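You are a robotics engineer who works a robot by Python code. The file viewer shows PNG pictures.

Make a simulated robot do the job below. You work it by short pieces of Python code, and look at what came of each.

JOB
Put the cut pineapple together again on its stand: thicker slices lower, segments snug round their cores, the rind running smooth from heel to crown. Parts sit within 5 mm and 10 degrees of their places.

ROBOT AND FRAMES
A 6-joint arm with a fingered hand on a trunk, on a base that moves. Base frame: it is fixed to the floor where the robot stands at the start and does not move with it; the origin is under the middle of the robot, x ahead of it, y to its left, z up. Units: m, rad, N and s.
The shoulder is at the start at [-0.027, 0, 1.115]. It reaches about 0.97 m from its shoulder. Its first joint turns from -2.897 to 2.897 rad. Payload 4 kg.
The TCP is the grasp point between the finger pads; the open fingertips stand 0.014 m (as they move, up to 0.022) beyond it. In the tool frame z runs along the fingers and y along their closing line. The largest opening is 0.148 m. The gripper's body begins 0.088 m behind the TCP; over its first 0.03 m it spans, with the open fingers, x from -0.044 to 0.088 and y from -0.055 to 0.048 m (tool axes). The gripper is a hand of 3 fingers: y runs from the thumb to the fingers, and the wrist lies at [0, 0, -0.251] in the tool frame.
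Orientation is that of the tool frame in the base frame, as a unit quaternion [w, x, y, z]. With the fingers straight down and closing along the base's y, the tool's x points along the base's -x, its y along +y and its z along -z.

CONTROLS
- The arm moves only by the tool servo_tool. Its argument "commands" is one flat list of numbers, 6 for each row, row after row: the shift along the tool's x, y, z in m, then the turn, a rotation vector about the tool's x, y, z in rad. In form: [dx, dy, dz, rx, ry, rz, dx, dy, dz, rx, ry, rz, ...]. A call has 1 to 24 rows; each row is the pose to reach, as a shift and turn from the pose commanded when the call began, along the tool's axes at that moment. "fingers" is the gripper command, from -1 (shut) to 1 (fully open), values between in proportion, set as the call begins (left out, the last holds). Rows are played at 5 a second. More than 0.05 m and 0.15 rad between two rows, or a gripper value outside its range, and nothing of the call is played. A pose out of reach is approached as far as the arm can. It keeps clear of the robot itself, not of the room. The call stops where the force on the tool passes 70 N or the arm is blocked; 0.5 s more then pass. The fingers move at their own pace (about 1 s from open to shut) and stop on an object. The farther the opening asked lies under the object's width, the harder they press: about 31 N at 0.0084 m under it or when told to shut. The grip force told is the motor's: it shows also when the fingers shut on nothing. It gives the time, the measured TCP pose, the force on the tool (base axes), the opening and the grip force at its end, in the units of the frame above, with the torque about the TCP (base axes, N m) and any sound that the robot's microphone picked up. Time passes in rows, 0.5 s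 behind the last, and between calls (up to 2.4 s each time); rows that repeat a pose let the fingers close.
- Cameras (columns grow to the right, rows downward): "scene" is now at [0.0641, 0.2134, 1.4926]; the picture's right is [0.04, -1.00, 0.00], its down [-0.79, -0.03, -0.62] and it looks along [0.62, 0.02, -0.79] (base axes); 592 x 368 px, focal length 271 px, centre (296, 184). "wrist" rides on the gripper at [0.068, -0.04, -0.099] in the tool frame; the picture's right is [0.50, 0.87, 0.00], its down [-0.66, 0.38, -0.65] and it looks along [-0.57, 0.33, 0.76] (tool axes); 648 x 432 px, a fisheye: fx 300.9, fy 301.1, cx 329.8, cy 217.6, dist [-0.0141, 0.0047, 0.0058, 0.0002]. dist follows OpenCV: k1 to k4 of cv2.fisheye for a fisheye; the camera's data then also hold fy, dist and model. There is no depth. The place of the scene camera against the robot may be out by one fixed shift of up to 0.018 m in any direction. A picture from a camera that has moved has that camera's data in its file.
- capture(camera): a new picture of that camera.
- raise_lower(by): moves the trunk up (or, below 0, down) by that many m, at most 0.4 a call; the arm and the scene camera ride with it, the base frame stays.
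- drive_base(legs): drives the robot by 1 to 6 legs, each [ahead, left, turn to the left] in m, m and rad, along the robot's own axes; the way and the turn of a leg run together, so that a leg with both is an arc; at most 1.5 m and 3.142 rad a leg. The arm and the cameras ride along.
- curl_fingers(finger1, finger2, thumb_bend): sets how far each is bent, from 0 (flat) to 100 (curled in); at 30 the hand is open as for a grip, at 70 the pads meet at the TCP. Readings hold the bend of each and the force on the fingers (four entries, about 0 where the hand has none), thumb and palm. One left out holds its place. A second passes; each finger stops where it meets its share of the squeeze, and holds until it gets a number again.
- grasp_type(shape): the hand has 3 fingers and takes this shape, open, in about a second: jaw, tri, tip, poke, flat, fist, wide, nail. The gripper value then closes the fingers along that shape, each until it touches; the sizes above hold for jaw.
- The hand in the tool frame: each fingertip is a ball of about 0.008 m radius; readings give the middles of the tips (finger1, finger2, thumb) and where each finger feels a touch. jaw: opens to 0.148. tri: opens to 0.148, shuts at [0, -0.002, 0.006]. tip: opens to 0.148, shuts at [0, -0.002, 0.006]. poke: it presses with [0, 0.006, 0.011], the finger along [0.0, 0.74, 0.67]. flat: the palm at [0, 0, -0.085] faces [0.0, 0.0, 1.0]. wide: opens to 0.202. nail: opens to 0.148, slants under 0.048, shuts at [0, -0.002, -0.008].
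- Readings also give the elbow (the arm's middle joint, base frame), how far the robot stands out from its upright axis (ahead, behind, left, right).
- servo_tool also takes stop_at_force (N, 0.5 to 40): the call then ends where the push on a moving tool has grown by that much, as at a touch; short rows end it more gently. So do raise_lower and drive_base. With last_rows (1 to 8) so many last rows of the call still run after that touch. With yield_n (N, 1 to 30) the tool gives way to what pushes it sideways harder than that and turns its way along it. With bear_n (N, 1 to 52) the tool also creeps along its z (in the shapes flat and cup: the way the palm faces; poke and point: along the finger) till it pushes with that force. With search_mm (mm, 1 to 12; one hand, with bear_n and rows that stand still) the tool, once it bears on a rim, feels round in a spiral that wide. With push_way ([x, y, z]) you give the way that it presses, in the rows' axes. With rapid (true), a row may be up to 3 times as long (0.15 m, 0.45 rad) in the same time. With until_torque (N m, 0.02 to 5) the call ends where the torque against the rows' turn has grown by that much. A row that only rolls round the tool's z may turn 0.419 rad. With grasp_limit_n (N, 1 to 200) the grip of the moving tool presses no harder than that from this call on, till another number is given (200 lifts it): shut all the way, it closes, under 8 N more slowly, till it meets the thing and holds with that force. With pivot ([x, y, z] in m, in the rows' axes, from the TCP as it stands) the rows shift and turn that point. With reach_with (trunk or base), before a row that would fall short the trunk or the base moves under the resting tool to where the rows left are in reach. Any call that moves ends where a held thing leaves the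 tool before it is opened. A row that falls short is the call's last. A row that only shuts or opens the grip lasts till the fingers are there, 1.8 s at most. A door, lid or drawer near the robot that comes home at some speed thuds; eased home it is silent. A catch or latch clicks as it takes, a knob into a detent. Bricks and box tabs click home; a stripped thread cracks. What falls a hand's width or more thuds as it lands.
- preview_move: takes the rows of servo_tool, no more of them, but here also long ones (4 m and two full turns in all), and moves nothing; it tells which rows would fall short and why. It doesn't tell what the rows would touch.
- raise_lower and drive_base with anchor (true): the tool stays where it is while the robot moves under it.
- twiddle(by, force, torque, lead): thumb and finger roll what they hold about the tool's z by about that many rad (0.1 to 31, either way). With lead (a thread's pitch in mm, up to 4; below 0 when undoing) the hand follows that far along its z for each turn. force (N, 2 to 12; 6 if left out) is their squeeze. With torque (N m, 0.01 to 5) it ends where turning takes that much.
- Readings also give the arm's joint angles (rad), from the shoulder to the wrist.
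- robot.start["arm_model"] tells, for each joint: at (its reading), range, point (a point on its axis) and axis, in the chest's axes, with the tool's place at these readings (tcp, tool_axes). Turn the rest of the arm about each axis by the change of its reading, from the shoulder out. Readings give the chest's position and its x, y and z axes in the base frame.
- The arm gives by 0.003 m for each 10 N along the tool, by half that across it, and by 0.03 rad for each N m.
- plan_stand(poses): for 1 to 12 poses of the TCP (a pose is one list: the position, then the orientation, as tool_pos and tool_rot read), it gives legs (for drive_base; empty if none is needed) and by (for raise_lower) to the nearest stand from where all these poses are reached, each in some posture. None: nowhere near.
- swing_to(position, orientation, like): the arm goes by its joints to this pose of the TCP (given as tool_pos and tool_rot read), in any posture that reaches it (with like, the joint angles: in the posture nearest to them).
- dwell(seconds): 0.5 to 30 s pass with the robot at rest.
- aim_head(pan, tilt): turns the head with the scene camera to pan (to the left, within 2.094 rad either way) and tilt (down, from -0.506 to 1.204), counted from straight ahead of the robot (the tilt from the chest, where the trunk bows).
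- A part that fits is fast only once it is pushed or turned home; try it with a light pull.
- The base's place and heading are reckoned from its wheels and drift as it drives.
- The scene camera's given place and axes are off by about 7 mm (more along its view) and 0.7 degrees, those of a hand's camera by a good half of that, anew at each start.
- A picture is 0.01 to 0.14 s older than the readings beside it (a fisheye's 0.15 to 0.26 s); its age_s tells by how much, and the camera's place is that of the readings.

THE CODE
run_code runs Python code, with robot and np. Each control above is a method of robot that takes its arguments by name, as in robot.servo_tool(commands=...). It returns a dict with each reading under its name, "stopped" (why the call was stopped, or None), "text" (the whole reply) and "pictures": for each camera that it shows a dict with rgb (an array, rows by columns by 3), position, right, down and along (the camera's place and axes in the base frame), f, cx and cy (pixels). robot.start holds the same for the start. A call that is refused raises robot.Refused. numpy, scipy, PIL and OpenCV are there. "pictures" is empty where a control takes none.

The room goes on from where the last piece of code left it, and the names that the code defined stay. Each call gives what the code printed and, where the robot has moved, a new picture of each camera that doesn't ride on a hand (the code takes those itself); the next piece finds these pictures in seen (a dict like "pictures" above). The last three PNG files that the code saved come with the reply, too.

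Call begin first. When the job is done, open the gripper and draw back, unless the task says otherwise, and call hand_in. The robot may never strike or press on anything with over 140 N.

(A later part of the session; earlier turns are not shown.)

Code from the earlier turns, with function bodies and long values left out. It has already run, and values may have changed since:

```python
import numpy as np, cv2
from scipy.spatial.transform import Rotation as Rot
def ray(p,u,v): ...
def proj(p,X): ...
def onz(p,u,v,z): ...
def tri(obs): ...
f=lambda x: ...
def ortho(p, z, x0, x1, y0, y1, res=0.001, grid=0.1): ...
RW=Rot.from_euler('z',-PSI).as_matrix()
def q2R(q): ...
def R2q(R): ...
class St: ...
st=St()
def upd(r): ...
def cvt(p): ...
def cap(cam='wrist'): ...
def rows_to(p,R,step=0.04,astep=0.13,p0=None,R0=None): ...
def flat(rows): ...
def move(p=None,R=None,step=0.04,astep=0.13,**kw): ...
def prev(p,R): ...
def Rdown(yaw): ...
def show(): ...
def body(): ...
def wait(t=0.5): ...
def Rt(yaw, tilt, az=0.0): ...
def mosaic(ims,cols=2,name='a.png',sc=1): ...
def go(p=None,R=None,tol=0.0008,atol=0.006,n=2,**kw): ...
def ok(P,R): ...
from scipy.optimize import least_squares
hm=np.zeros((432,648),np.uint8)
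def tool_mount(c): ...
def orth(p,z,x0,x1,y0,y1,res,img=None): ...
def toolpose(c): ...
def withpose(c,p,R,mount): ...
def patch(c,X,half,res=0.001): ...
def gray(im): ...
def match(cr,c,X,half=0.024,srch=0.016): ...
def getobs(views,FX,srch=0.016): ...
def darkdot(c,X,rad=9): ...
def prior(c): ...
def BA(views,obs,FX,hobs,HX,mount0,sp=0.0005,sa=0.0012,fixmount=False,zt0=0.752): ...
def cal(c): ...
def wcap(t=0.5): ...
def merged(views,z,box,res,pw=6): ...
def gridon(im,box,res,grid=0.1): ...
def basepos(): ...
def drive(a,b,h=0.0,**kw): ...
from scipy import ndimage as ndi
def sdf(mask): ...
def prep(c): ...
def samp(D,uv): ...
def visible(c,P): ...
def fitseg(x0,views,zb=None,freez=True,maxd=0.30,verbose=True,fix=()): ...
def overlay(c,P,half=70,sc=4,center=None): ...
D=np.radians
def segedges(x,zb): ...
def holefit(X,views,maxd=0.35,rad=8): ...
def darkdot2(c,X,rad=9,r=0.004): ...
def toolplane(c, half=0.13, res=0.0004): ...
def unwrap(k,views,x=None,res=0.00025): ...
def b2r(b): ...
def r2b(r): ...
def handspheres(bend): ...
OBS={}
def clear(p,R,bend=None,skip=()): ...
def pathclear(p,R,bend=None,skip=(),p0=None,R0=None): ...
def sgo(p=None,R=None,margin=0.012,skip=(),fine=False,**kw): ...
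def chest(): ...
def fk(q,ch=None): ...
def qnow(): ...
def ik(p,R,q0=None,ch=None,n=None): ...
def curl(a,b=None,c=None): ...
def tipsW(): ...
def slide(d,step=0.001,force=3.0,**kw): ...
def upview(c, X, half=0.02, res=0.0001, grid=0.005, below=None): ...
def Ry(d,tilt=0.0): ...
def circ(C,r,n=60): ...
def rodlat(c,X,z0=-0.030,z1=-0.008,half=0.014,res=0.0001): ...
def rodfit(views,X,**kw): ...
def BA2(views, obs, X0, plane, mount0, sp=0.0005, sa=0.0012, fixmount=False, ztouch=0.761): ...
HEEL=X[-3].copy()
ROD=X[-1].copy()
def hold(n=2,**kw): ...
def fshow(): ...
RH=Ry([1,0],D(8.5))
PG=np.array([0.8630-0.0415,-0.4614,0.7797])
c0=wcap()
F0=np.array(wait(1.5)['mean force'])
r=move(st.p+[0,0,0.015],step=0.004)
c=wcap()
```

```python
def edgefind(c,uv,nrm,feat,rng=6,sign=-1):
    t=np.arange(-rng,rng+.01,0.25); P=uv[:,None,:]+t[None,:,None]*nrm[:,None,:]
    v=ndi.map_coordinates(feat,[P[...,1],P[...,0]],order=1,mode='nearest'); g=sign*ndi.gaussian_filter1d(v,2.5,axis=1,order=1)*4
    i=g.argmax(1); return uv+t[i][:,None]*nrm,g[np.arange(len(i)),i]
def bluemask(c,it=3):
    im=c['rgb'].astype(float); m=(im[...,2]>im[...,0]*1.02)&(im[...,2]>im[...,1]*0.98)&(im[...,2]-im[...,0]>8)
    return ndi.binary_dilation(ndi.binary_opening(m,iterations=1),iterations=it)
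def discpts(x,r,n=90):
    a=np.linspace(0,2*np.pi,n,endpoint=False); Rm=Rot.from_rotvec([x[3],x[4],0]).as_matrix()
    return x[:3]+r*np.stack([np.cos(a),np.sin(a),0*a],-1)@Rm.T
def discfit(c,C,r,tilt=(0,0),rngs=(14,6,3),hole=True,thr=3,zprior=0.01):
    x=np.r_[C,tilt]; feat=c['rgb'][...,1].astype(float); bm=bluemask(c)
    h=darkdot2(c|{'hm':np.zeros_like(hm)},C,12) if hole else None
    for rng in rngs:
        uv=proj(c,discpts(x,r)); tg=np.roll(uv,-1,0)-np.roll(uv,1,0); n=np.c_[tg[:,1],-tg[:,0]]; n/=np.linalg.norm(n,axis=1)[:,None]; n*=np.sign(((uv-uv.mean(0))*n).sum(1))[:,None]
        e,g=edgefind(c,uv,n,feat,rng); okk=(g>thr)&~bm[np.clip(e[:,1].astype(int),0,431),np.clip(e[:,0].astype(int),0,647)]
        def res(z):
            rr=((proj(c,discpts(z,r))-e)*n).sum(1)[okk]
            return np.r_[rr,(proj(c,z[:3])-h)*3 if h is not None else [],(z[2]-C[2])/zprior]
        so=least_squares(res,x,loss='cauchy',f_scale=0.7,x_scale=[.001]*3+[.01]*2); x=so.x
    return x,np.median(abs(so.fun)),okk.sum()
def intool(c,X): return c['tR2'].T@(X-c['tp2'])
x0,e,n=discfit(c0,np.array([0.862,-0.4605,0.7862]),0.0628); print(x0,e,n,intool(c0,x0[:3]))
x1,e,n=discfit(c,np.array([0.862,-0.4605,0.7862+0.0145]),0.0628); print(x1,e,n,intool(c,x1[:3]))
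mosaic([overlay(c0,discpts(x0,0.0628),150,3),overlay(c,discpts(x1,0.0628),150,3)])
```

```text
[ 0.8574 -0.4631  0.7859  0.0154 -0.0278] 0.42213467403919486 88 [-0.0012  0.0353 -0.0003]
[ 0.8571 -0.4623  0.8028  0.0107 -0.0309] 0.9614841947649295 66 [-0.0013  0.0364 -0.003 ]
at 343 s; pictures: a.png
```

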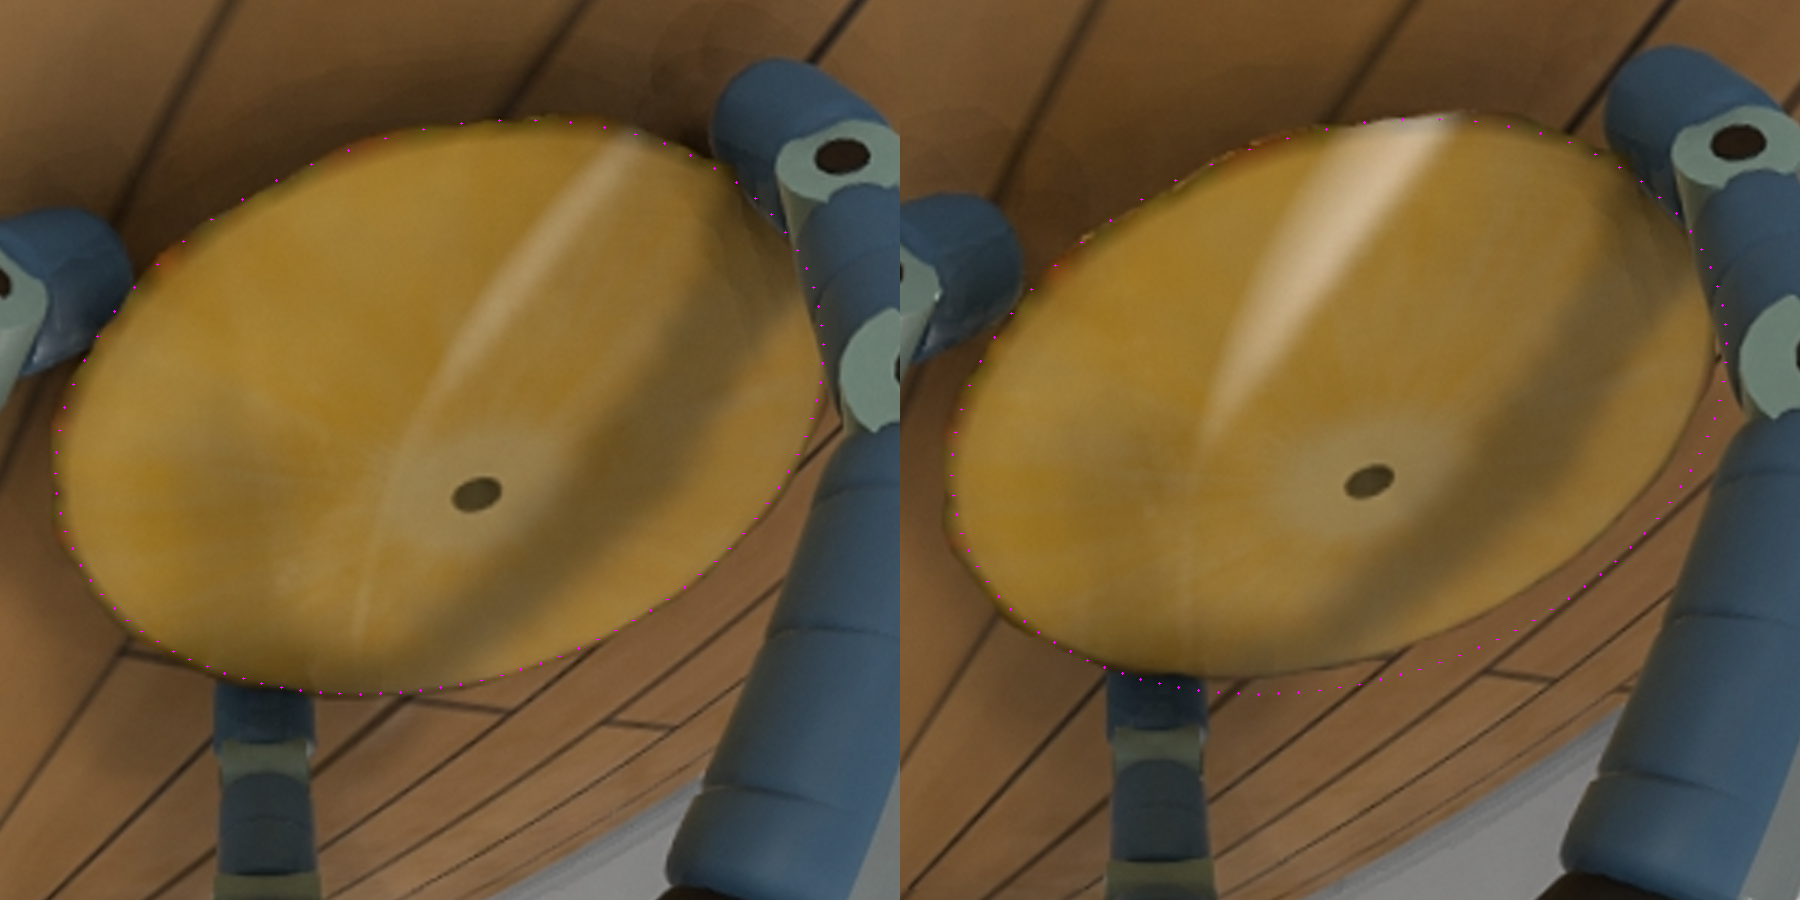

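```python
def discfit(c,C,r,tilt=(0,0),rngs=(14,6,3),hole=True,thr=3,zprior=0.01,feat=None):
    x=np.r_[C,tilt]; im=c['rgb'].astype(float)
    if feat is None: feat=cv2.GaussianBlur(im[...,1]-im[...,2],(0,0),0.8)+0.3*im[...,1]
    bm=bluemask(c)
    h=darkdot2(c|{'hm':np.zeros_like(hm)},C,12) if hole else None
    for rng in rngs:
        uv=proj(c,discpts(x,r)); tg=np.roll(uv,-1,0)-np.roll(uv,1,0); n=np.c_[tg[:,1],-tg[:,0]]; n/=np.linalg.norm(n,axis=1)[:,None]; n*=np.sign(((uv-uv.mean(0))*n).sum(1))[:,None]
        e,g=edgefind(c,uv,n,feat,rng); okk=(g>thr)&~bm[np.clip(e[:,1].astype(int),0,431),np.clip(e[:,0].astype(int),0,647)]
        def res(z):
            rr=((proj(c,discpts(z,r))-e)*n).sum(1)[okk]
            return np.r_[rr,(proj(c,z[:3])-h)*3 if h is not None else [],(z[2]-C[2])/zprior]
        so=least_squares(res,x,loss='soft_l1',f_scale=0.7,x_scale=[.001]*3+[.01]*2); x=so.x
    return x,np.median(abs(so.fun)),okk.sum()
x0,e,n=discfit(c0,np.array([0.858,-0.4625,0.7862]),0.0628); print(x0,e,n,intool(c0,x0[:3]))
x1,e,n=discfit(c,np.array([0.858,-0.4625,0.7862+0.0145]),0.0628); print(x1,e,n,intool(c,x1[:3]))
c2=wcap(5); fshow()
x2,e,n=discfit(c2,x1[:3],0.0628,x1[3:]); print(x2,e,n,intool(c2,x2[:3]))
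mosaic([overlay(c,discpts(x1,0.0628),150,3),overlay(c2,discpts(x2,0.0628),150,3)])
```

```text
[ 0.8572 -0.4629  0.7862  0.0139 -0.0249] 0.561107034610715 87 [-0.001   0.0352 -0.0006]
[ 0.8563 -0.4622  0.8005  0.0198  0.0458] 0.3911105932800946 88 [-0.0012  0.0352 -0.0008]
bend [33.0, 33.0, 57.0] ff [4.0, 3.9, 0.1, 0.0, 0.1, 0.1] gf 4.0 F [-0.1417 -0.2644 -2.3   ] tips [[0.0686, 0.0358, 0.0043], [-0.0689, 0.0366, 0.0048], [-0.0009, -0.0318, 0.0064]] {'touch': [[0.0623, 0.0372, -0.0006], [-0.0625, 0.0349, -0.001], None]}
[ 0.8564 -0.4622  0.8004  0.0181  0.0462] 0.4311444462185147 88 [-0.0012  0.0353 -0.0007]
at 348 s; pictures: scene, a.png
```

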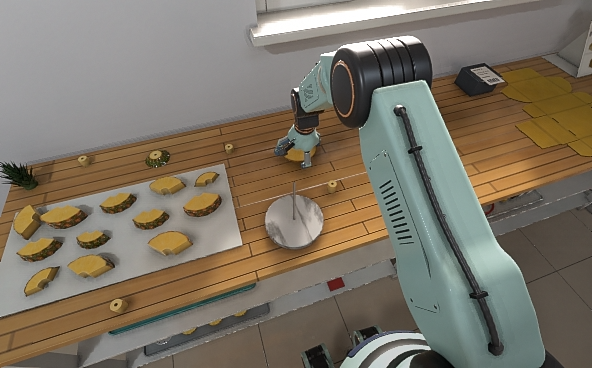

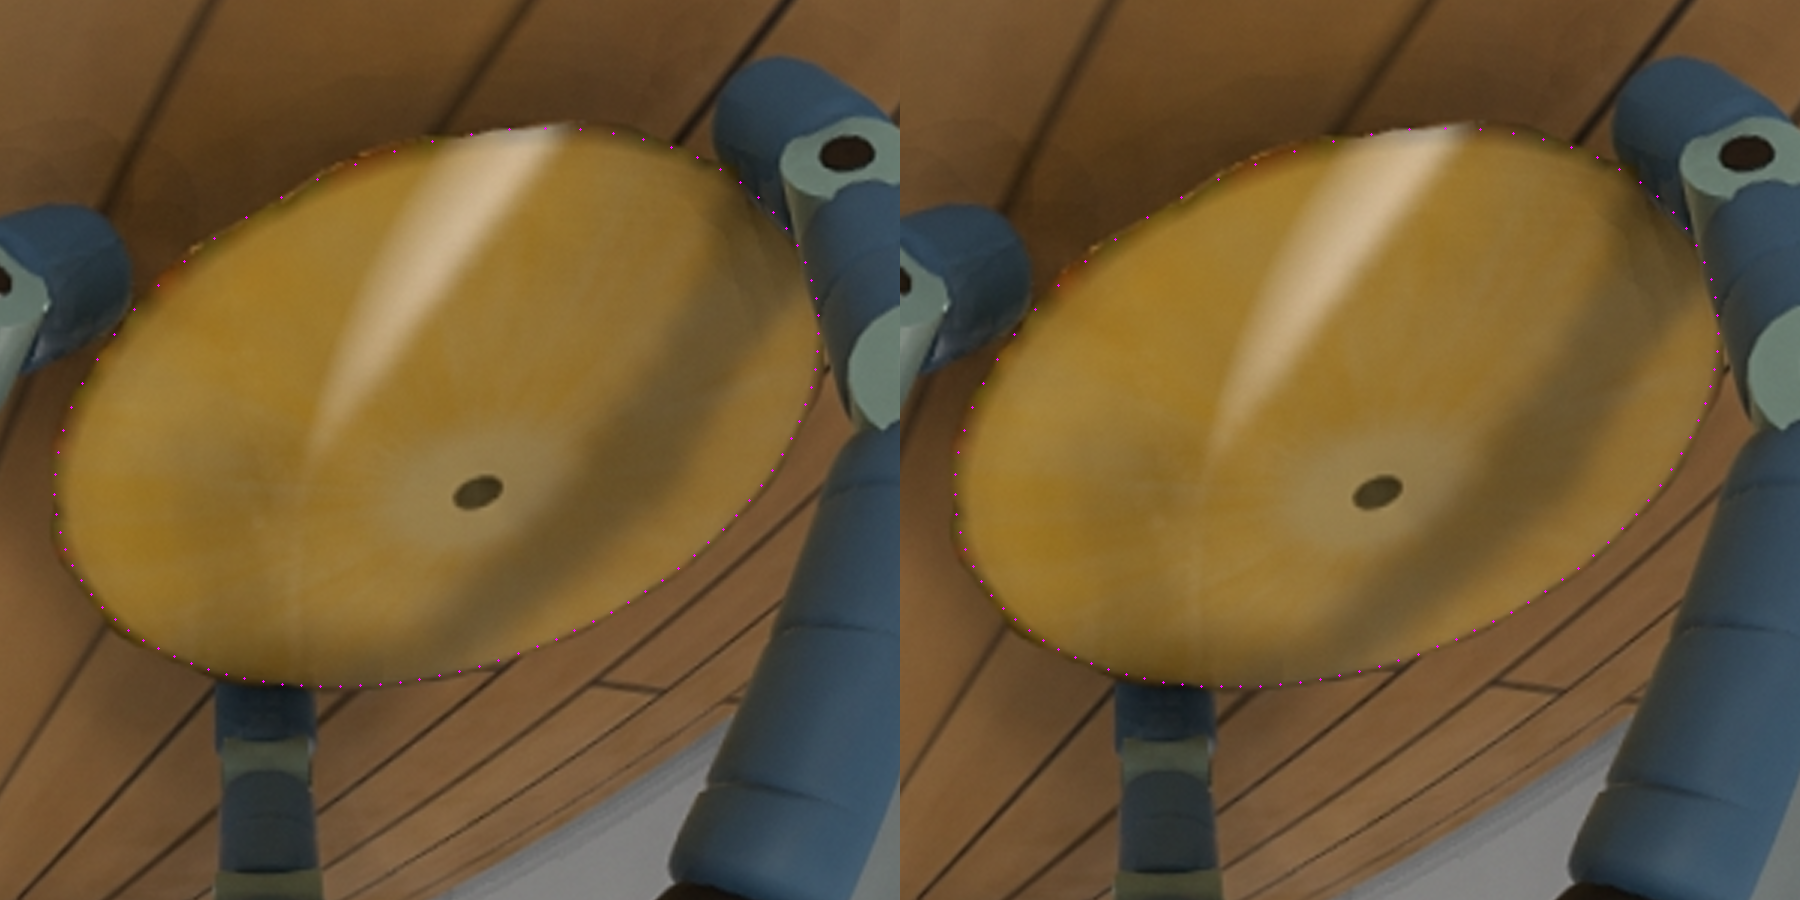

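```python
HT=intool(c2,x2[:3]); tl=x2[3:].copy()
def heelstate():
    global HT,tl
    c=wcap(); x,e,n=discfit(c,c['tp2']+c['tR2']@HT,0.0628,tl,rngs=(10,5,3)); HT=intool(c,x[:3]); tl=x[3:].copy()
    print('hole',x[:3],'tilt (bias-free)',(tl-[0.0139,-0.0249]).round(3),'in tool',HT,'fit',round(e,2),n,'ff',st.r['finger forces'][:3],'F',st.F); return c,x
RH=Ry([1,0],D(13.5))
Hc=x2[:3]+[0,0,0.008]
move(Hc-RH@HT,RH,step=0.003,astep=0.015); c,x=heelstate()
move(st.p+[0,0.015,0],step=0.008); move(st.p+[-0.015,-0.015,0],step=0.008); c,x=heelstate(); fshow()
mosaic([overlay(c,discpts(x,0.0628),150,3)],cols=1)
```

```text
hole [ 0.8577 -0.4626  0.8087] tilt (bias-free) [0.006 0.003] in tool [-0.0013  0.0352 -0.0007] fit 0.28 88 ff [4.0, 3.9, 0.0] F [ 0.208   1.0231 -2.5   ]
hole [ 0.842  -0.4633  0.8072] tilt (bias-free) [0.01  0.003] in tool [-0.0015  0.0351 -0.0005] fit 0.33 89 ff [4.0, 4.1, 0.1] F [-0.3871  0.5479 -3.4   ]
bend [33.0, 33.0, 57.0] ff [4.0, 4.1, 0.1, 0.0, 0.0, 0.0] gf 4.4 F [-0.3871  0.5479 -3.4   ] tips [[0.0686, 0.0358, 0.0043], [-0.0689, 0.0366, 0.0048], [-0.0009, -0.0318, 0.0064]] {'touch': [[0.0627, 0.0367, -0.0012], [-0.0627, 0.0356, -0.0011], None]}
at 352 s; pictures: scene, a.png
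```

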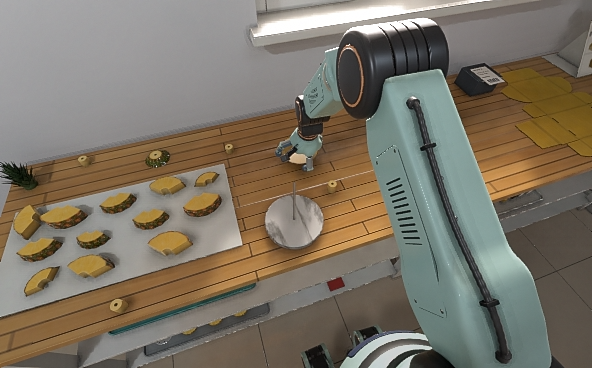

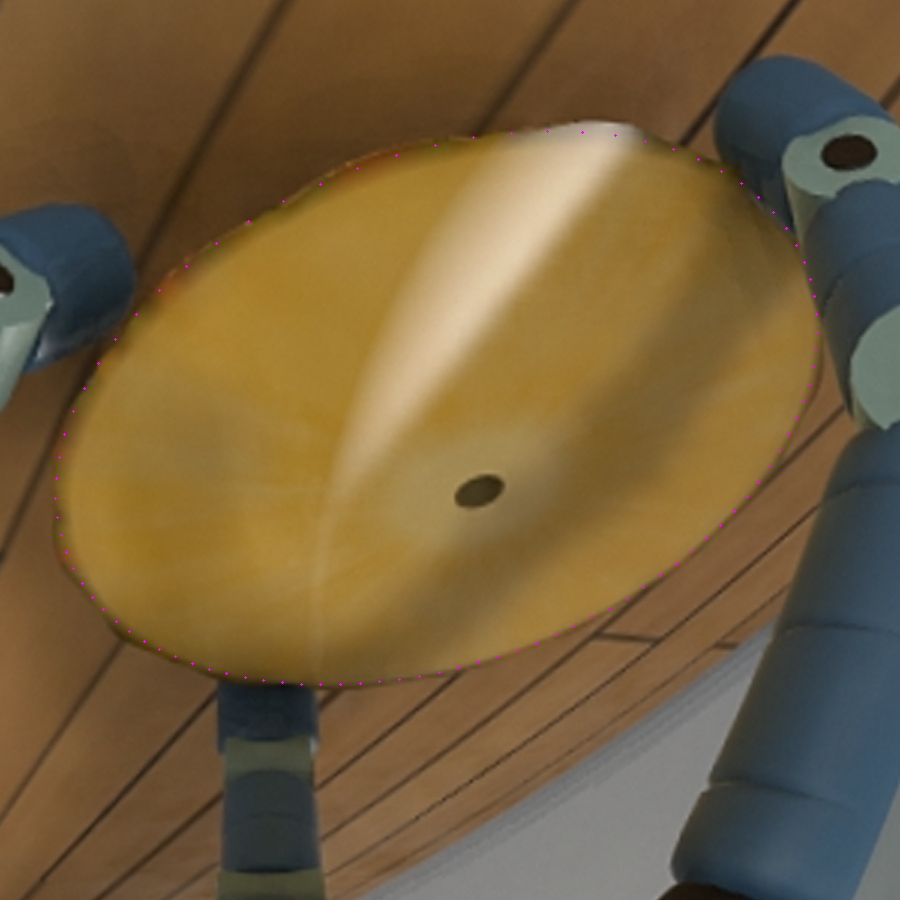

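```python
def chest_at(dz,base=None):
    b=basepos() if base is None else base
    z=chest()[0][2]+dz; off=np.interp(z,[0.92,1.021,1.12,1.17],[-0.055,-0.068,-0.057,-0.038]); pit=np.interp(z,[0.92,1.021,1.12,1.17],[.232,.192,.142,.07])
    Rz=Rot.from_euler('z',b[2]).as_matrix()
    return np.r_[b[:2],z]+Rz@[off,0,0],Rz@Rot.from_euler('y',pit).as_matrix()
for dz in(0,-0.1,-0.15):
  for az in(0,-0.8,-1.57):
    R=Ry([np.cos(az),np.sin(az)],D(13.5)); ch=chest_at(dz)
    q,*_=ik(np.r_[ROD[:2],1.0]-R@HT,R,ch=ch); print(dz,az,q,ik(np.r_[ROD[:2],0.806]-R@HT,R,q0=q,ch=ch))
```

```text
0 0 [-0.2244  0.0537  2.2666 -0.1828  0.4617  0.3713] (array([-0.2082,  0.5695,  2.3005, -2.4744,  0.1217,  2.6701]), 0.0, array([2.64, 1.49, 0.24, 0.39, 1.61, 0.33]), 0.08)
0 -0.8 [-0.3758  0.1583  2.1192 -0.4299  0.6864  1.4961] (array([-0.3517,  0.6155,  2.1509, -1.0767,  0.2984,  2.1886]), 0.0, array([2.49, 1.44, 0.39, 1.79, 1.38, 0.81]), 0.3)
0 -1.57 [-0.3755  0.3054  1.8808 -0.3365  0.9412  2.1573] (array([-0.3549,  0.6959,  1.9107, -0.5323,  0.5515,  2.3978]), 0.0, array([2.49, 1.36, 0.63, 2.33, 1.12, 0.6 ]), 0.55)
-0.1 0 [-0.236  -0.1393  2.0901 -0.1377  0.7788  0.3117] (array([-0.2117,  0.2443,  2.2867, -0.4277,  0.2102,  0.6105]), 0.0001, array([2.63, 1.36, 0.28, 2.43, 1.29, 2.39]), 0.21)
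-0.1 -0.8 [-0.3926 -0.0173  1.9484 -0.3543  0.9713  1.373 ] (array([-0.3576,  0.3248,  2.1353, -0.6352,  0.4863,  1.7097]), 0.0, array([2.47, 1.47, 0.43, 2.23, 1.09, 1.29]), 0.49)
-0.1 -1.57 [-0.3902  0.1536  1.7094 -0.3115  1.2085  2.0817] (array([-0.3604,  0.4435,  1.89  , -0.4253,  0.7589,  2.2547]), 0.0, array([2.48, 1.62, 0.68, 2.44, 0.85, 0.75]), 0.76)
-0.15 0 [-0.2534 -0.2256  2.0094 -0.1353  0.9275  0.3088] (array([-0.2232,  0.0884,  2.2836, -0.2854,  0.3451,  0.4692]), 0.0, array([2.61, 1.26, 0.28, 2.58, 1.14, 2.53]), 0.35)
-0.15 -0.8 [-0.4172 -0.0968  1.8713 -0.3416  1.1101  1.3465] (array([-0.3744,  0.1847,  2.1338, -0.5378,  0.5981,  1.6048]), 0.0, array([2.45, 1.39, 0.43, 2.32, 0.96, 1.4 ]), 0.6)
-0.15 -1.57 [-0.4109  0.0818  1.6355 -0.309   1.3364  2.0629] (array([-0.375 ,  0.3195,  1.8916, -0.3957,  0.8604,  2.2175]), 0.0, array([2.46, 1.56, 0.67, 2.47, 0.73, 0.78]), 0.86)
at 352 s; pictures: none, as the robot has not moved
```

```python
OBS.pop('heel')
move(st.p+[-0.02,0,0.02],step=0.008)
upd(robot.raise_lower(by=-0.1,anchor=True)); body(); c,x=heelstate()
RH=Ry([np.cos(-0.8),np.sin(-0.8)],D(13.5))
def slow(p,R=None,**kw): return sgo(p,R,step=0.01,astep=0.04,**kw)
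slow(np.array([0.76,-0.46,0.90])-RH@HT,RH)
slow(np.array([0.74,-0.45,1.01])-RH@HT,RH); tl=np.array([0.,0]); 
RV=[]
for off in [(0.10,-0.02),(0.03,0.0),(0.0,0.10)]:
    slow(np.r_[ROD[:2]+off,1.012]-RH@HT,RH,margin=0.008); c,x=heelstate(); RV.append(c)
mosaic([overlay(c,np.array([ROD,ROD-[0,0,.05],ROD-[0,0,.1],ROD-[0,0,.18]]),200,1,center=np.array([324,216])) for c in RV],cols=3,sc=1.5)
```

```text
base [ 0.1963 -0.4449] -0.002 chest [ 0.1298 -0.4462  1.0239] pitch 0.191 out [0.638, 0.314, 0.351, 0.26] travel [-0.168, 0.149]
hole [ 0.8219 -0.4629  0.8292] tilt (bias-free) [ 0.006 -0.001] in tool [-0.0013  0.0354 -0.0004] fit 0.47 90 ff [4.1, 4.0, 0.1] F [ 0.4061  0.1227 -2.2   ]
hole [ 0.7093 -0.3918  1.0108] tilt (bias-free) [-0.021 -0.015] in tool [-0.0016  0.0349 -0.0002] fit 0.43 88 ff [4.0, 4.1, 0.0] F [ 0.3053 -0.2771 -3.1   ]
hole [ 0.6413 -0.3714  1.0139] tilt (bias-free) [-0.005 -0.022] in tool [-0.0016  0.0343 -0.0008] fit 0.55 89 ff [4.0, 4.0, 0.1] F [ 0.4125  0.3462 -1.6   ]
hole [ 0.6087 -0.2703  1.0094] tilt (bias-free) [-0.004 -0.02 ] in tool [-0.0015  0.0344 -0.0007] fit 0.49 87 ff [4.2, 4.0, 0.0] F [-0.1763  0.0945 -3.1   ]
Traceback (most recent call last):
  File "code44", line 12, in <module>
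    mosaic([overlay(c,np.array([ROD,ROD-[0,0,.05],ROD-[0,0,.1],ROD-[0,0,.18]]),200,1,center=np.array([324,216])) for c in RV],cols=3,sc=1.5)
            ~~~~~~~^^^^^^^^^^^^^^^^^^^^^^^^^^^^^^^^^^^^^^^^^^^^^^^^^^^^^^^^^^^^^^^^^^^^^^^^^^^^^^^^^^^^^^^^^^^^^
  File "code17", line 66, in overlay
    im=cv2.warpAffine(c['rgb'],A,(2*half*sc,2*half*sc),flags=cv2.INTER_CUBIC)
cv2.error: OpenCV(4.12.0) /io/opencv/modules/imgproc/src/imgwarp.cpp:2729: error: (-215:Assertion failed) (M0.type() == CV_32F || M0.type() == CV_64F) && M0.rows == 2 && M0.cols == 3 in function 'warpAffine'
at 371 s; pictures: scene
```

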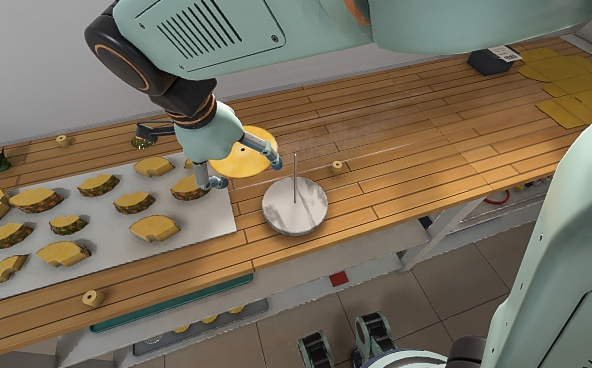

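```python
def marks(c,P,sc=1.0,col=(255,0,255)):
    im=cv2.resize(c['rgb'],None,fx=sc,fy=sc,interpolation=cv2.INTER_CUBIC)
    for u,v in proj(c,np.asarray(P,float)): cv2.circle(im,(int(round((u+.5)*sc-.5)),int(round((v+.5)*sc-.5))),1,col,-1)
    return im
def rodline(n=10): return np.array([ROD-[0,0,z] for z in np.linspace(0,0.18,n)])
mosaic([marks(c,rodline(),1.3) for c in RV],cols=2)
```

```text
at 371 s; pictures: a.png
```

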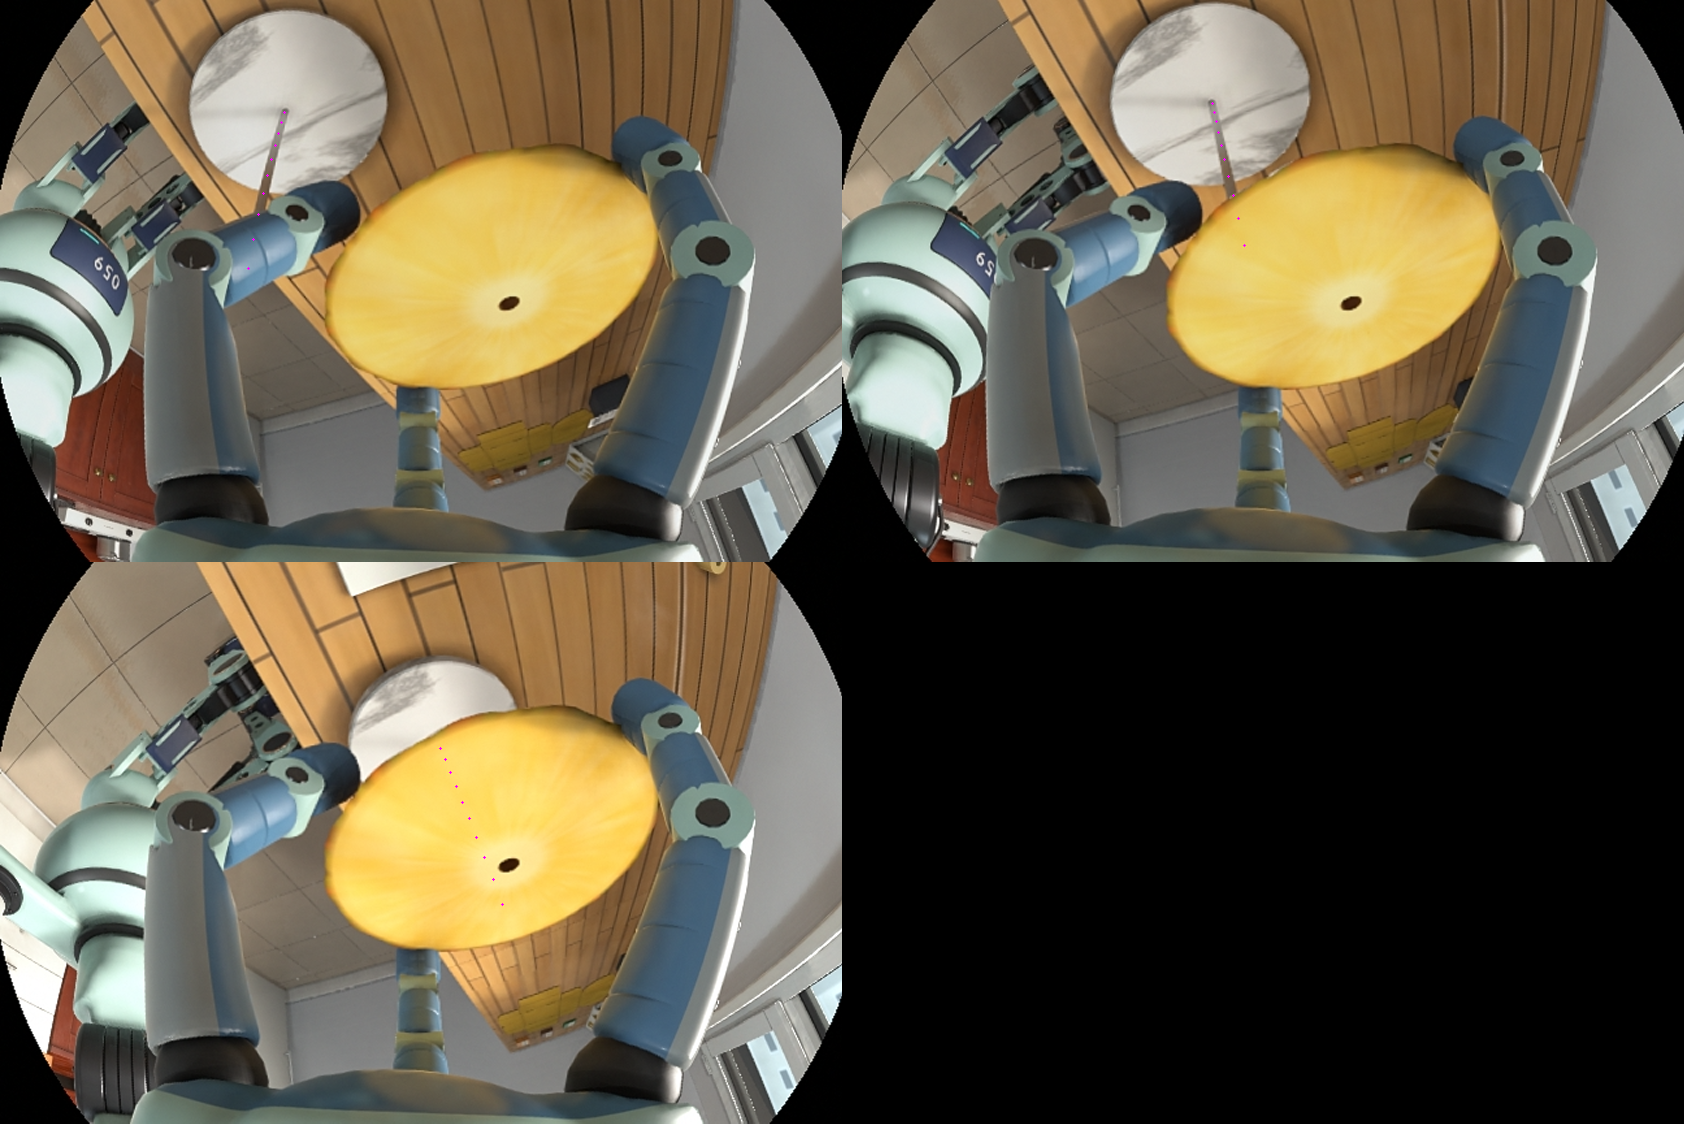

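```python
xy=rodfit(RV[:2],ROD,z0=-0.12,z1=-0.06)
ROD[:2]=(ROD[:2]+xy)/2
RH=Ry([np.cos(-0.8),np.sin(-0.8)],D(14))
HT=np.array([-0.0011,0.0346,-0.0006])
slow(np.r_[ROD[:2],1.012]-RH@HT,RH,margin=0.008)
go(np.r_[ROD[:2],0.997]-RH@HT,RH,step=0.005); c,x=heelstate(); print('err',x[:2]-ROD[:2], st.p+st.R@HT)
def rel(d,step=0.003,**kw):
    d=np.asarray(d,float); n=int(min(24,max(1,np.ceil(np.linalg.norm(d)/step)))); dl=st.R.T@d
    return upd(robot.servo_tool(commands=flat([np.r_[dl*(i+1)/n,0,0,0] for i in range(n)]),**kw))
err=np.r_[ROD[:2]-x[:2],0]
if np.linalg.norm(err)>0.0008: rel(err*0.8); c,x=heelstate(); print('err',x[:2]-ROD[:2])
r=slide([0,0,-0.020],step=0.001,force=2.5); c,x=heelstate(); fshow()
mosaic([marks(c,rodline(),2)],cols=1)
```

```text
rod [ 0.61   -0.3731] resid mm [ 0. -0.] score [14.5, 8.7] w [5.8, 5.6]
hole [ 0.6089 -0.3722  0.9979] tilt (bias-free) [-0.015 -0.023] in tool [-0.0015  0.0343 -0.0006] fit 0.54 88 ff [4.0, 4.1, 0.1] F [ 0.2299  0.2172 -3.    ]
err [-0.0013  0.0004] [ 0.6092 -0.3715  0.9977]
hole [ 0.6099 -0.3725  0.9975] tilt (bias-free) [-0.015 -0.027] in tool [-0.0016  0.0343 -0.0006] fit 0.49 87 ff [4.2, 4.0, 0.1] F [ 0.038   1.3411 -2.3   ]
err [-0.0003  0.0001]
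hole [ 0.6092 -0.3731  0.9776] tilt (bias-free) [0.019 0.009] in tool [-0.0014  0.0343 -0.0006] fit 0.38 89 ff [4.0, 3.9, 0.1] F [ 0.189   0.3526 -3.1   ]
bend [33.0, 33.0, 57.0] ff [4.0, 3.9, 0.1, 0.0, 0.0, 0.1] gf 4.0 F [ 0.189   0.3526 -3.1   ] tips [[0.0686, 0.0358, 0.0043], [-0.0693, 0.0356, 0.0054], [-0.0009, -0.0318, 0.0064]] {'touch': [[0.0627, 0.0364, 0.0], [-0.0627, 0.0351, 0.0012], None]}
at 383 s; pictures: scene, a.png
```

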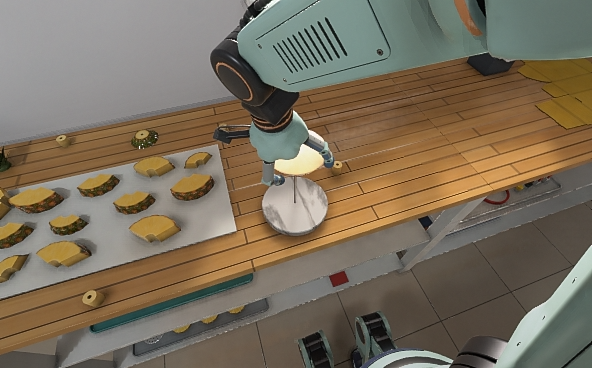

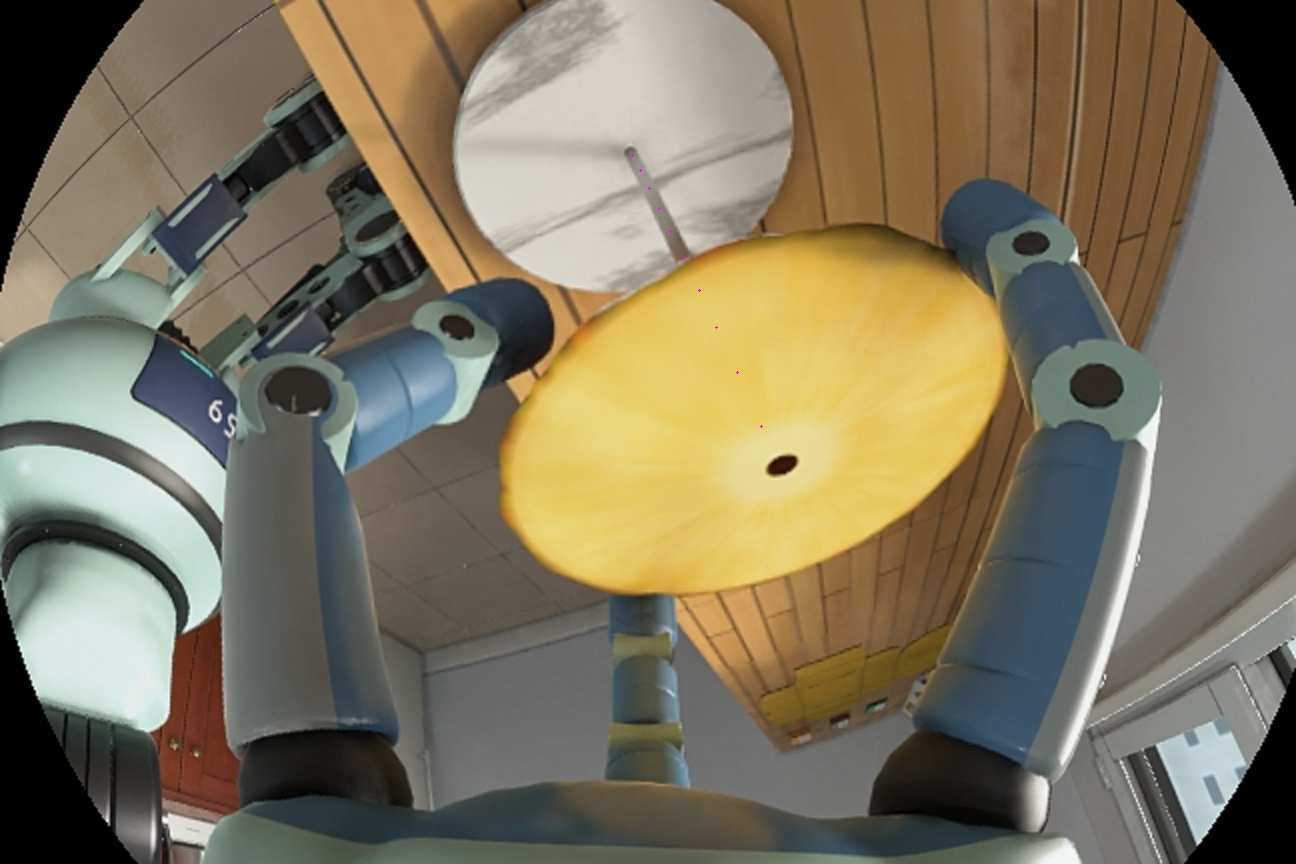

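```python
def down_rod(Q,z,step=0.002,force=2.5,gain=0.7):
    # lower tool point Q to height z, keeping it on the rod's axis
    cur=st.p+st.R@Q; d=np.r_[(ROD[:2]-cur[:2])*gain,z-cur[2]]
    r=slide(d,step=step,force=force); cur=st.p+st.R@Q
    print('at',cur,'off mm',((cur[:2]-ROD[:2])*1000).round(1),'F',RW@np.array(r.get('mean force',r['wrist_force'])),'ff',r['finger forces']); return r
HT=np.array([-0.0012,0.0343,-0.0006])
for z in(0.955,0.925,0.90):
    r=down_rod(HT,z)
    if r['stopped']: break
c=wcap(); print(wait(1.0)['mean force'],clear(st.p,st.R)['rod'])
mosaic([marks(c,rodline(),2)],cols=1)
```

```text
at [ 0.6109 -0.3718  0.9549] off mm [0.6 0.7] F [-0.9413 -0.0628 -1.7   ] ff [3.3, 4.4, 0.0, 0.1, 0.0, 0.0]
at [ 0.6121 -0.3718  0.9245] off mm [1.8 0.8] F [-0.5352  0.0599 -2.3   ] ff [3.4, 4.1, 0.0, 0.1, 0.0, 0.0]
at [ 0.6094 -0.3718  0.8995] off mm [-0.8  0.8] F [-0.318  -0.1699 -2.4   ] ff [3.9, 3.8, 0.0, 0.1, 0.0, 0.0]
[0.01, -0.18, -2.37] 0.02238600746211429
at 393 s; pictures: scene, a.png
```

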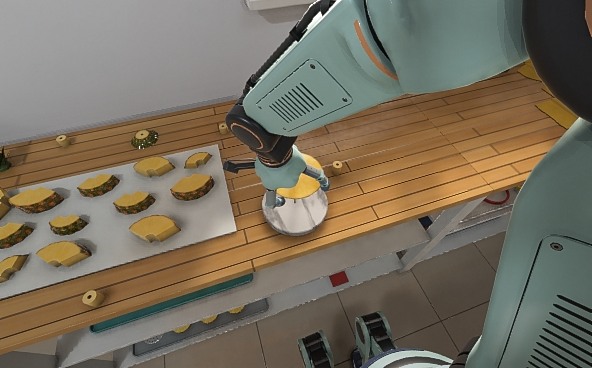

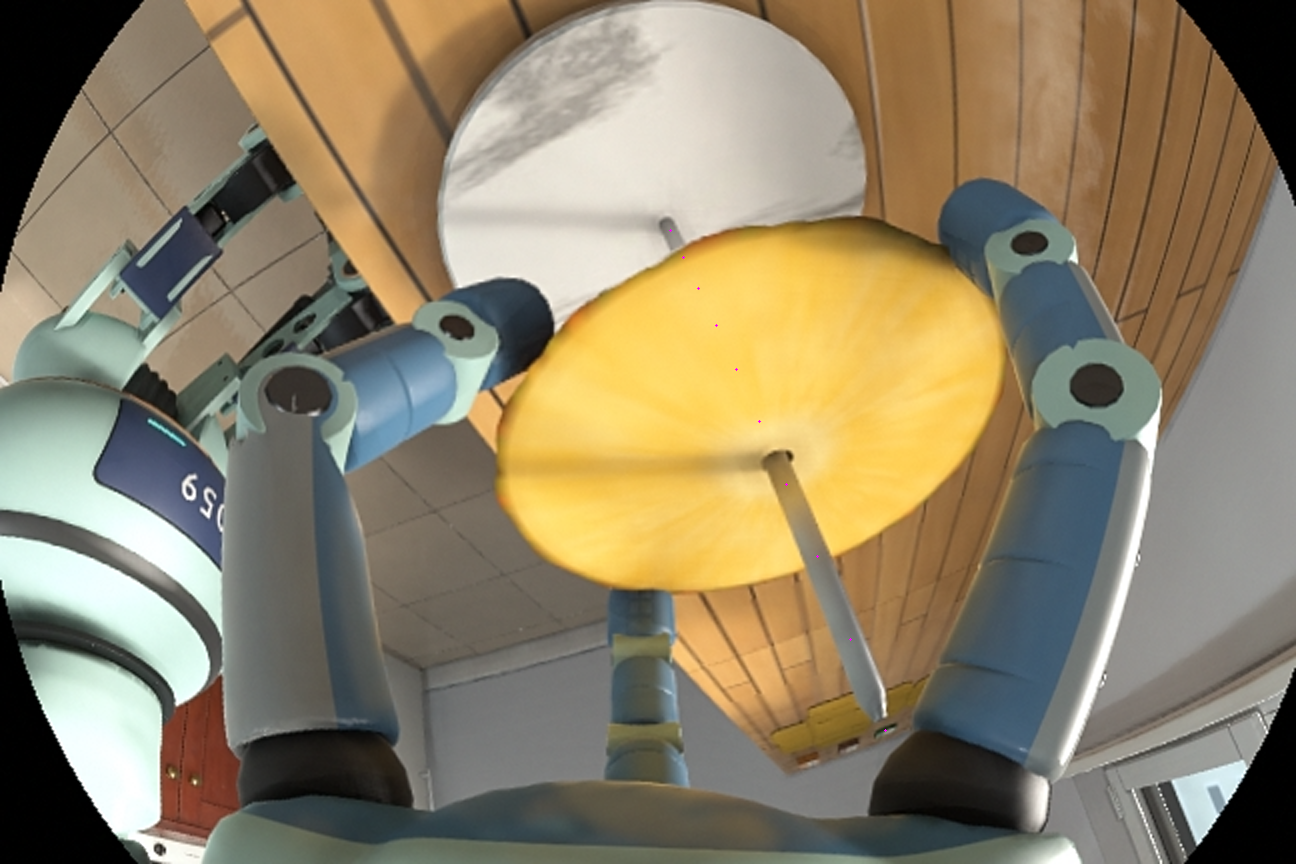

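```python
upd(robot.curl_fingers(thumb_bend=2)); fshow()
RH=Ry([np.cos(-0.8),np.sin(-0.8)],D(15.5))
move(np.r_[ROD[:2]+[0,0.0005],0.897]-RH@HT,RH,step=0.002,astep=0.01); fshow()
print([round(clear(st.p-[0,0,dz],st.R)['rod'],4) for dz in(0.01,0.02,0.04,0.06,0.09)],clear(st.p-[0,0,0.09],st.R)['table'],clear(st.p-[0,0,0.09],st.R)['plate'])
for z in(0.875,0.85,0.82):
    r=down_rod(HT,z,step=0.0015)
    if r['stopped']: break
c=wcap(); print(wait(1.0)['mean force']); fshow()
mosaic([marks(c,rodline(),2)],cols=1)
```

```text
bend [33.0, 33.0, 34.0] ff [4.0, 4.0, 0.0, 0.0, 0.1, 0.0] gf 3.8 F [ 0.1354  0.0409 -2.    ] tips [[0.069, 0.0335, 0.0035], [-0.0687, 0.0347, 0.0041], [0.0005, -0.0881, -0.0021]] {'touch': [[0.063, 0.0347, 0.0002], [-0.0629, 0.0338, 0.0023], None]}
bend [33.0, 33.0, 32.0] ff [4.0, 4.0, 0.0, 0.1, 0.0, 0.0] gf 4.0 F [-0.0409  0.1354 -2.7   ] tips [[0.069, 0.0335, 0.0035], [-0.0686, 0.0343, 0.0038], [0.0002, -0.0916, -0.0033]] {'touch': [[0.0626, 0.0342, -0.0006], [-0.0631, 0.0332, 0.0027], None]}
[np.float64(0.0146), np.float64(0.0102), np.float64(0.0098), np.float64(0.0098), np.float64(0.0098)] 0.0016170902608284576 0.01021665909856962
at [ 0.6121 -0.3732  0.875 ] off mm [ 1.9 -0.6] F [ 0.0472  0.0881 -1.3   ] ff [3.8, 4.0, 0.0, 0.1, 0.0, 0.0]
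at [ 0.6097 -0.3716  0.8491] off mm [-0.6  1. ] F [-0.0691  0.7178 -3.4   ] ff [3.8, 3.8, 0.0, 0.0, 0.0, 0.0]
at [ 0.6108 -0.3734  0.8201] off mm [ 0.5 -0.8] F [-0.3808  0.7714 -2.8   ] ff [3.8, 3.9, 0.0, 0.0, 0.1, 0.0]
[-0.21, -0.06, -2.54]
bend [33.0, 33.0, 32.0] ff [3.9, 3.8, 0.0, 0.0, 0.0, 0.1] gf 4.1 F [ 0.5133  0.746  -2.2   ] tips [[0.0694, 0.0335, 0.0038], [-0.0692, 0.0341, 0.004], [0.0002, -0.0916, -0.0033]] {'touch': [[0.0625, 0.0342, 0.0003], [-0.0647, 0.0332, 0.0033], None]}
at 409 s; pictures: scene, a.png
```

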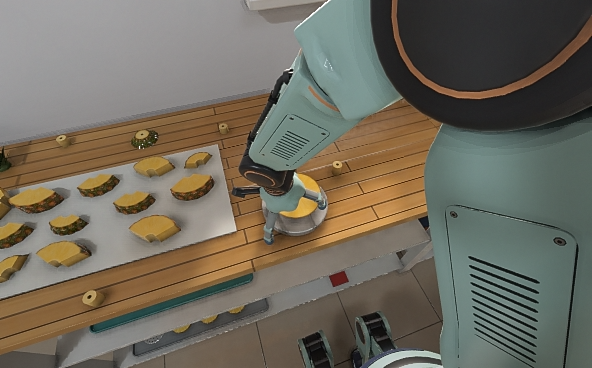

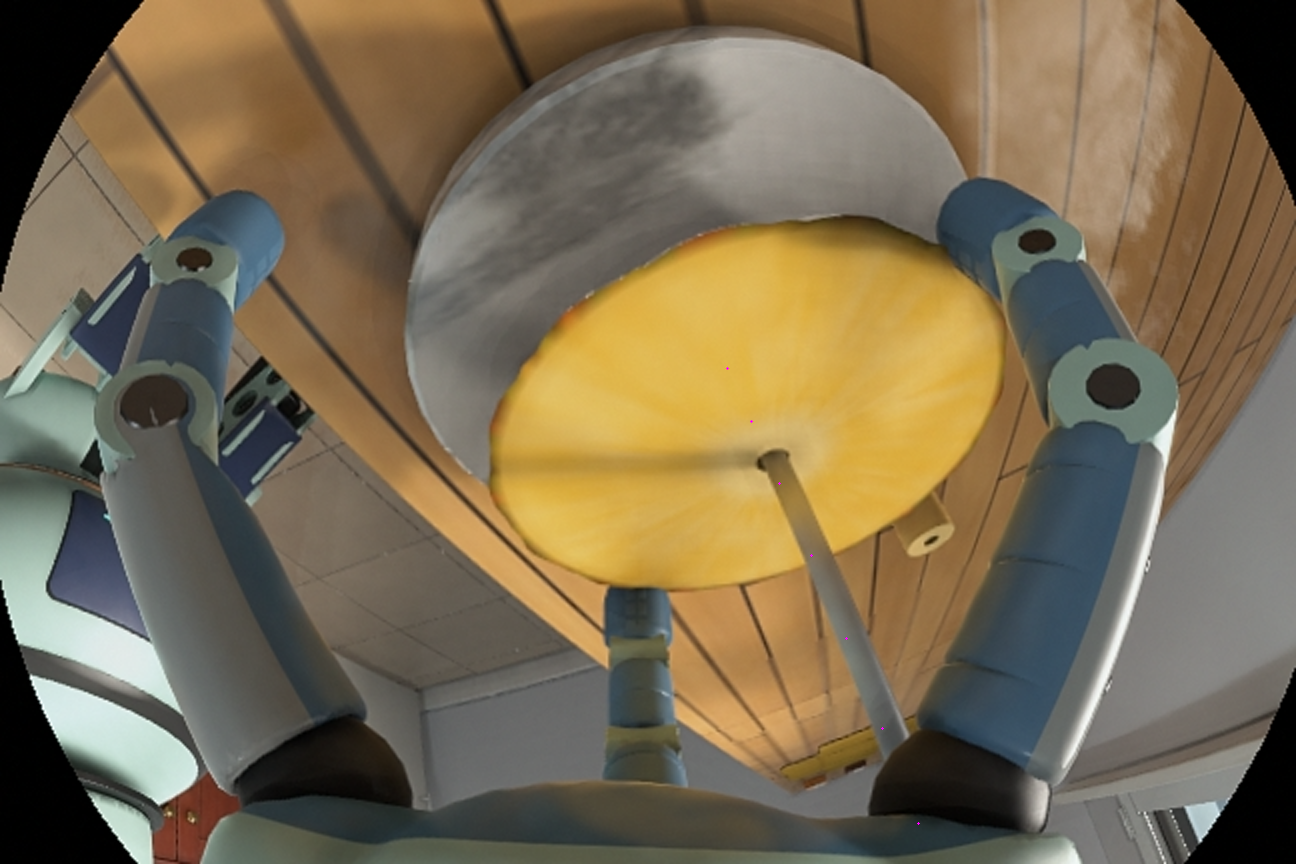

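```python
upd(robot.curl_fingers(thumb_bend=0)); fshow(); print(tipsW())
r=down_rod(HT,0.803,step=0.0008,force=1.8); print(wait(1.0)['mean force']); fshow(); print(tipsW())
c=wcap(); mosaic([marks(c,rodline(),2)],cols=1)
```

```text
bend [33.0, 33.0, 1.0] ff [4.0, 3.9, 0.1, 0.0, 0.0, 0.1] gf 4.0 F [-0.0945 -0.1763 -2.3   ] tips [[0.0691, 0.0339, 0.0003], [-0.0689, 0.0328, 0.004], [-0.0002, -0.1118, -0.0134]] {'touch': [[0.0632, 0.0343, -0.0014], [-0.0631, 0.0333, 0.0034], None]}
[[ 0.661  -0.3243  0.8195]
 [ 0.5621 -0.4205  0.8145]
 [ 0.5109 -0.2692  0.7937]]
STOPPED: stopped in row 19: the force on the tool changed by as much as was asked; the commanded pose now lies on the row's line, as far along as the tool got
at [ 0.6108 -0.3738  0.808 ] off mm [ 0.5 -1.2] F [ 0.8342 -0.5605 -0.7   ] ff [3.7, 3.6, 0.0, 0.0, 0.1, 0.0]
[0.1, 0.26, -1.83]
bend [34.0, 33.0, 0.0] ff [3.6, 3.8, 0.1, 0.1, 0.1, 0.0] gf 3.7 F [ 0.5352 -0.0599 -2.    ] tips [[0.068, 0.0328, 0.0006], [-0.0686, 0.0345, 0.0025], [0.0, -0.1125, -0.0145]] {'touch': [[0.063, 0.0343, -0.002], [-0.064, 0.0334, 0.0023], None]}
[[ 0.6596 -0.3247  0.807 ]
 [ 0.5632 -0.4215  0.8045]
 [ 0.5104 -0.2687  0.7827]]
at 415 s; pictures: scene, a.png
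```

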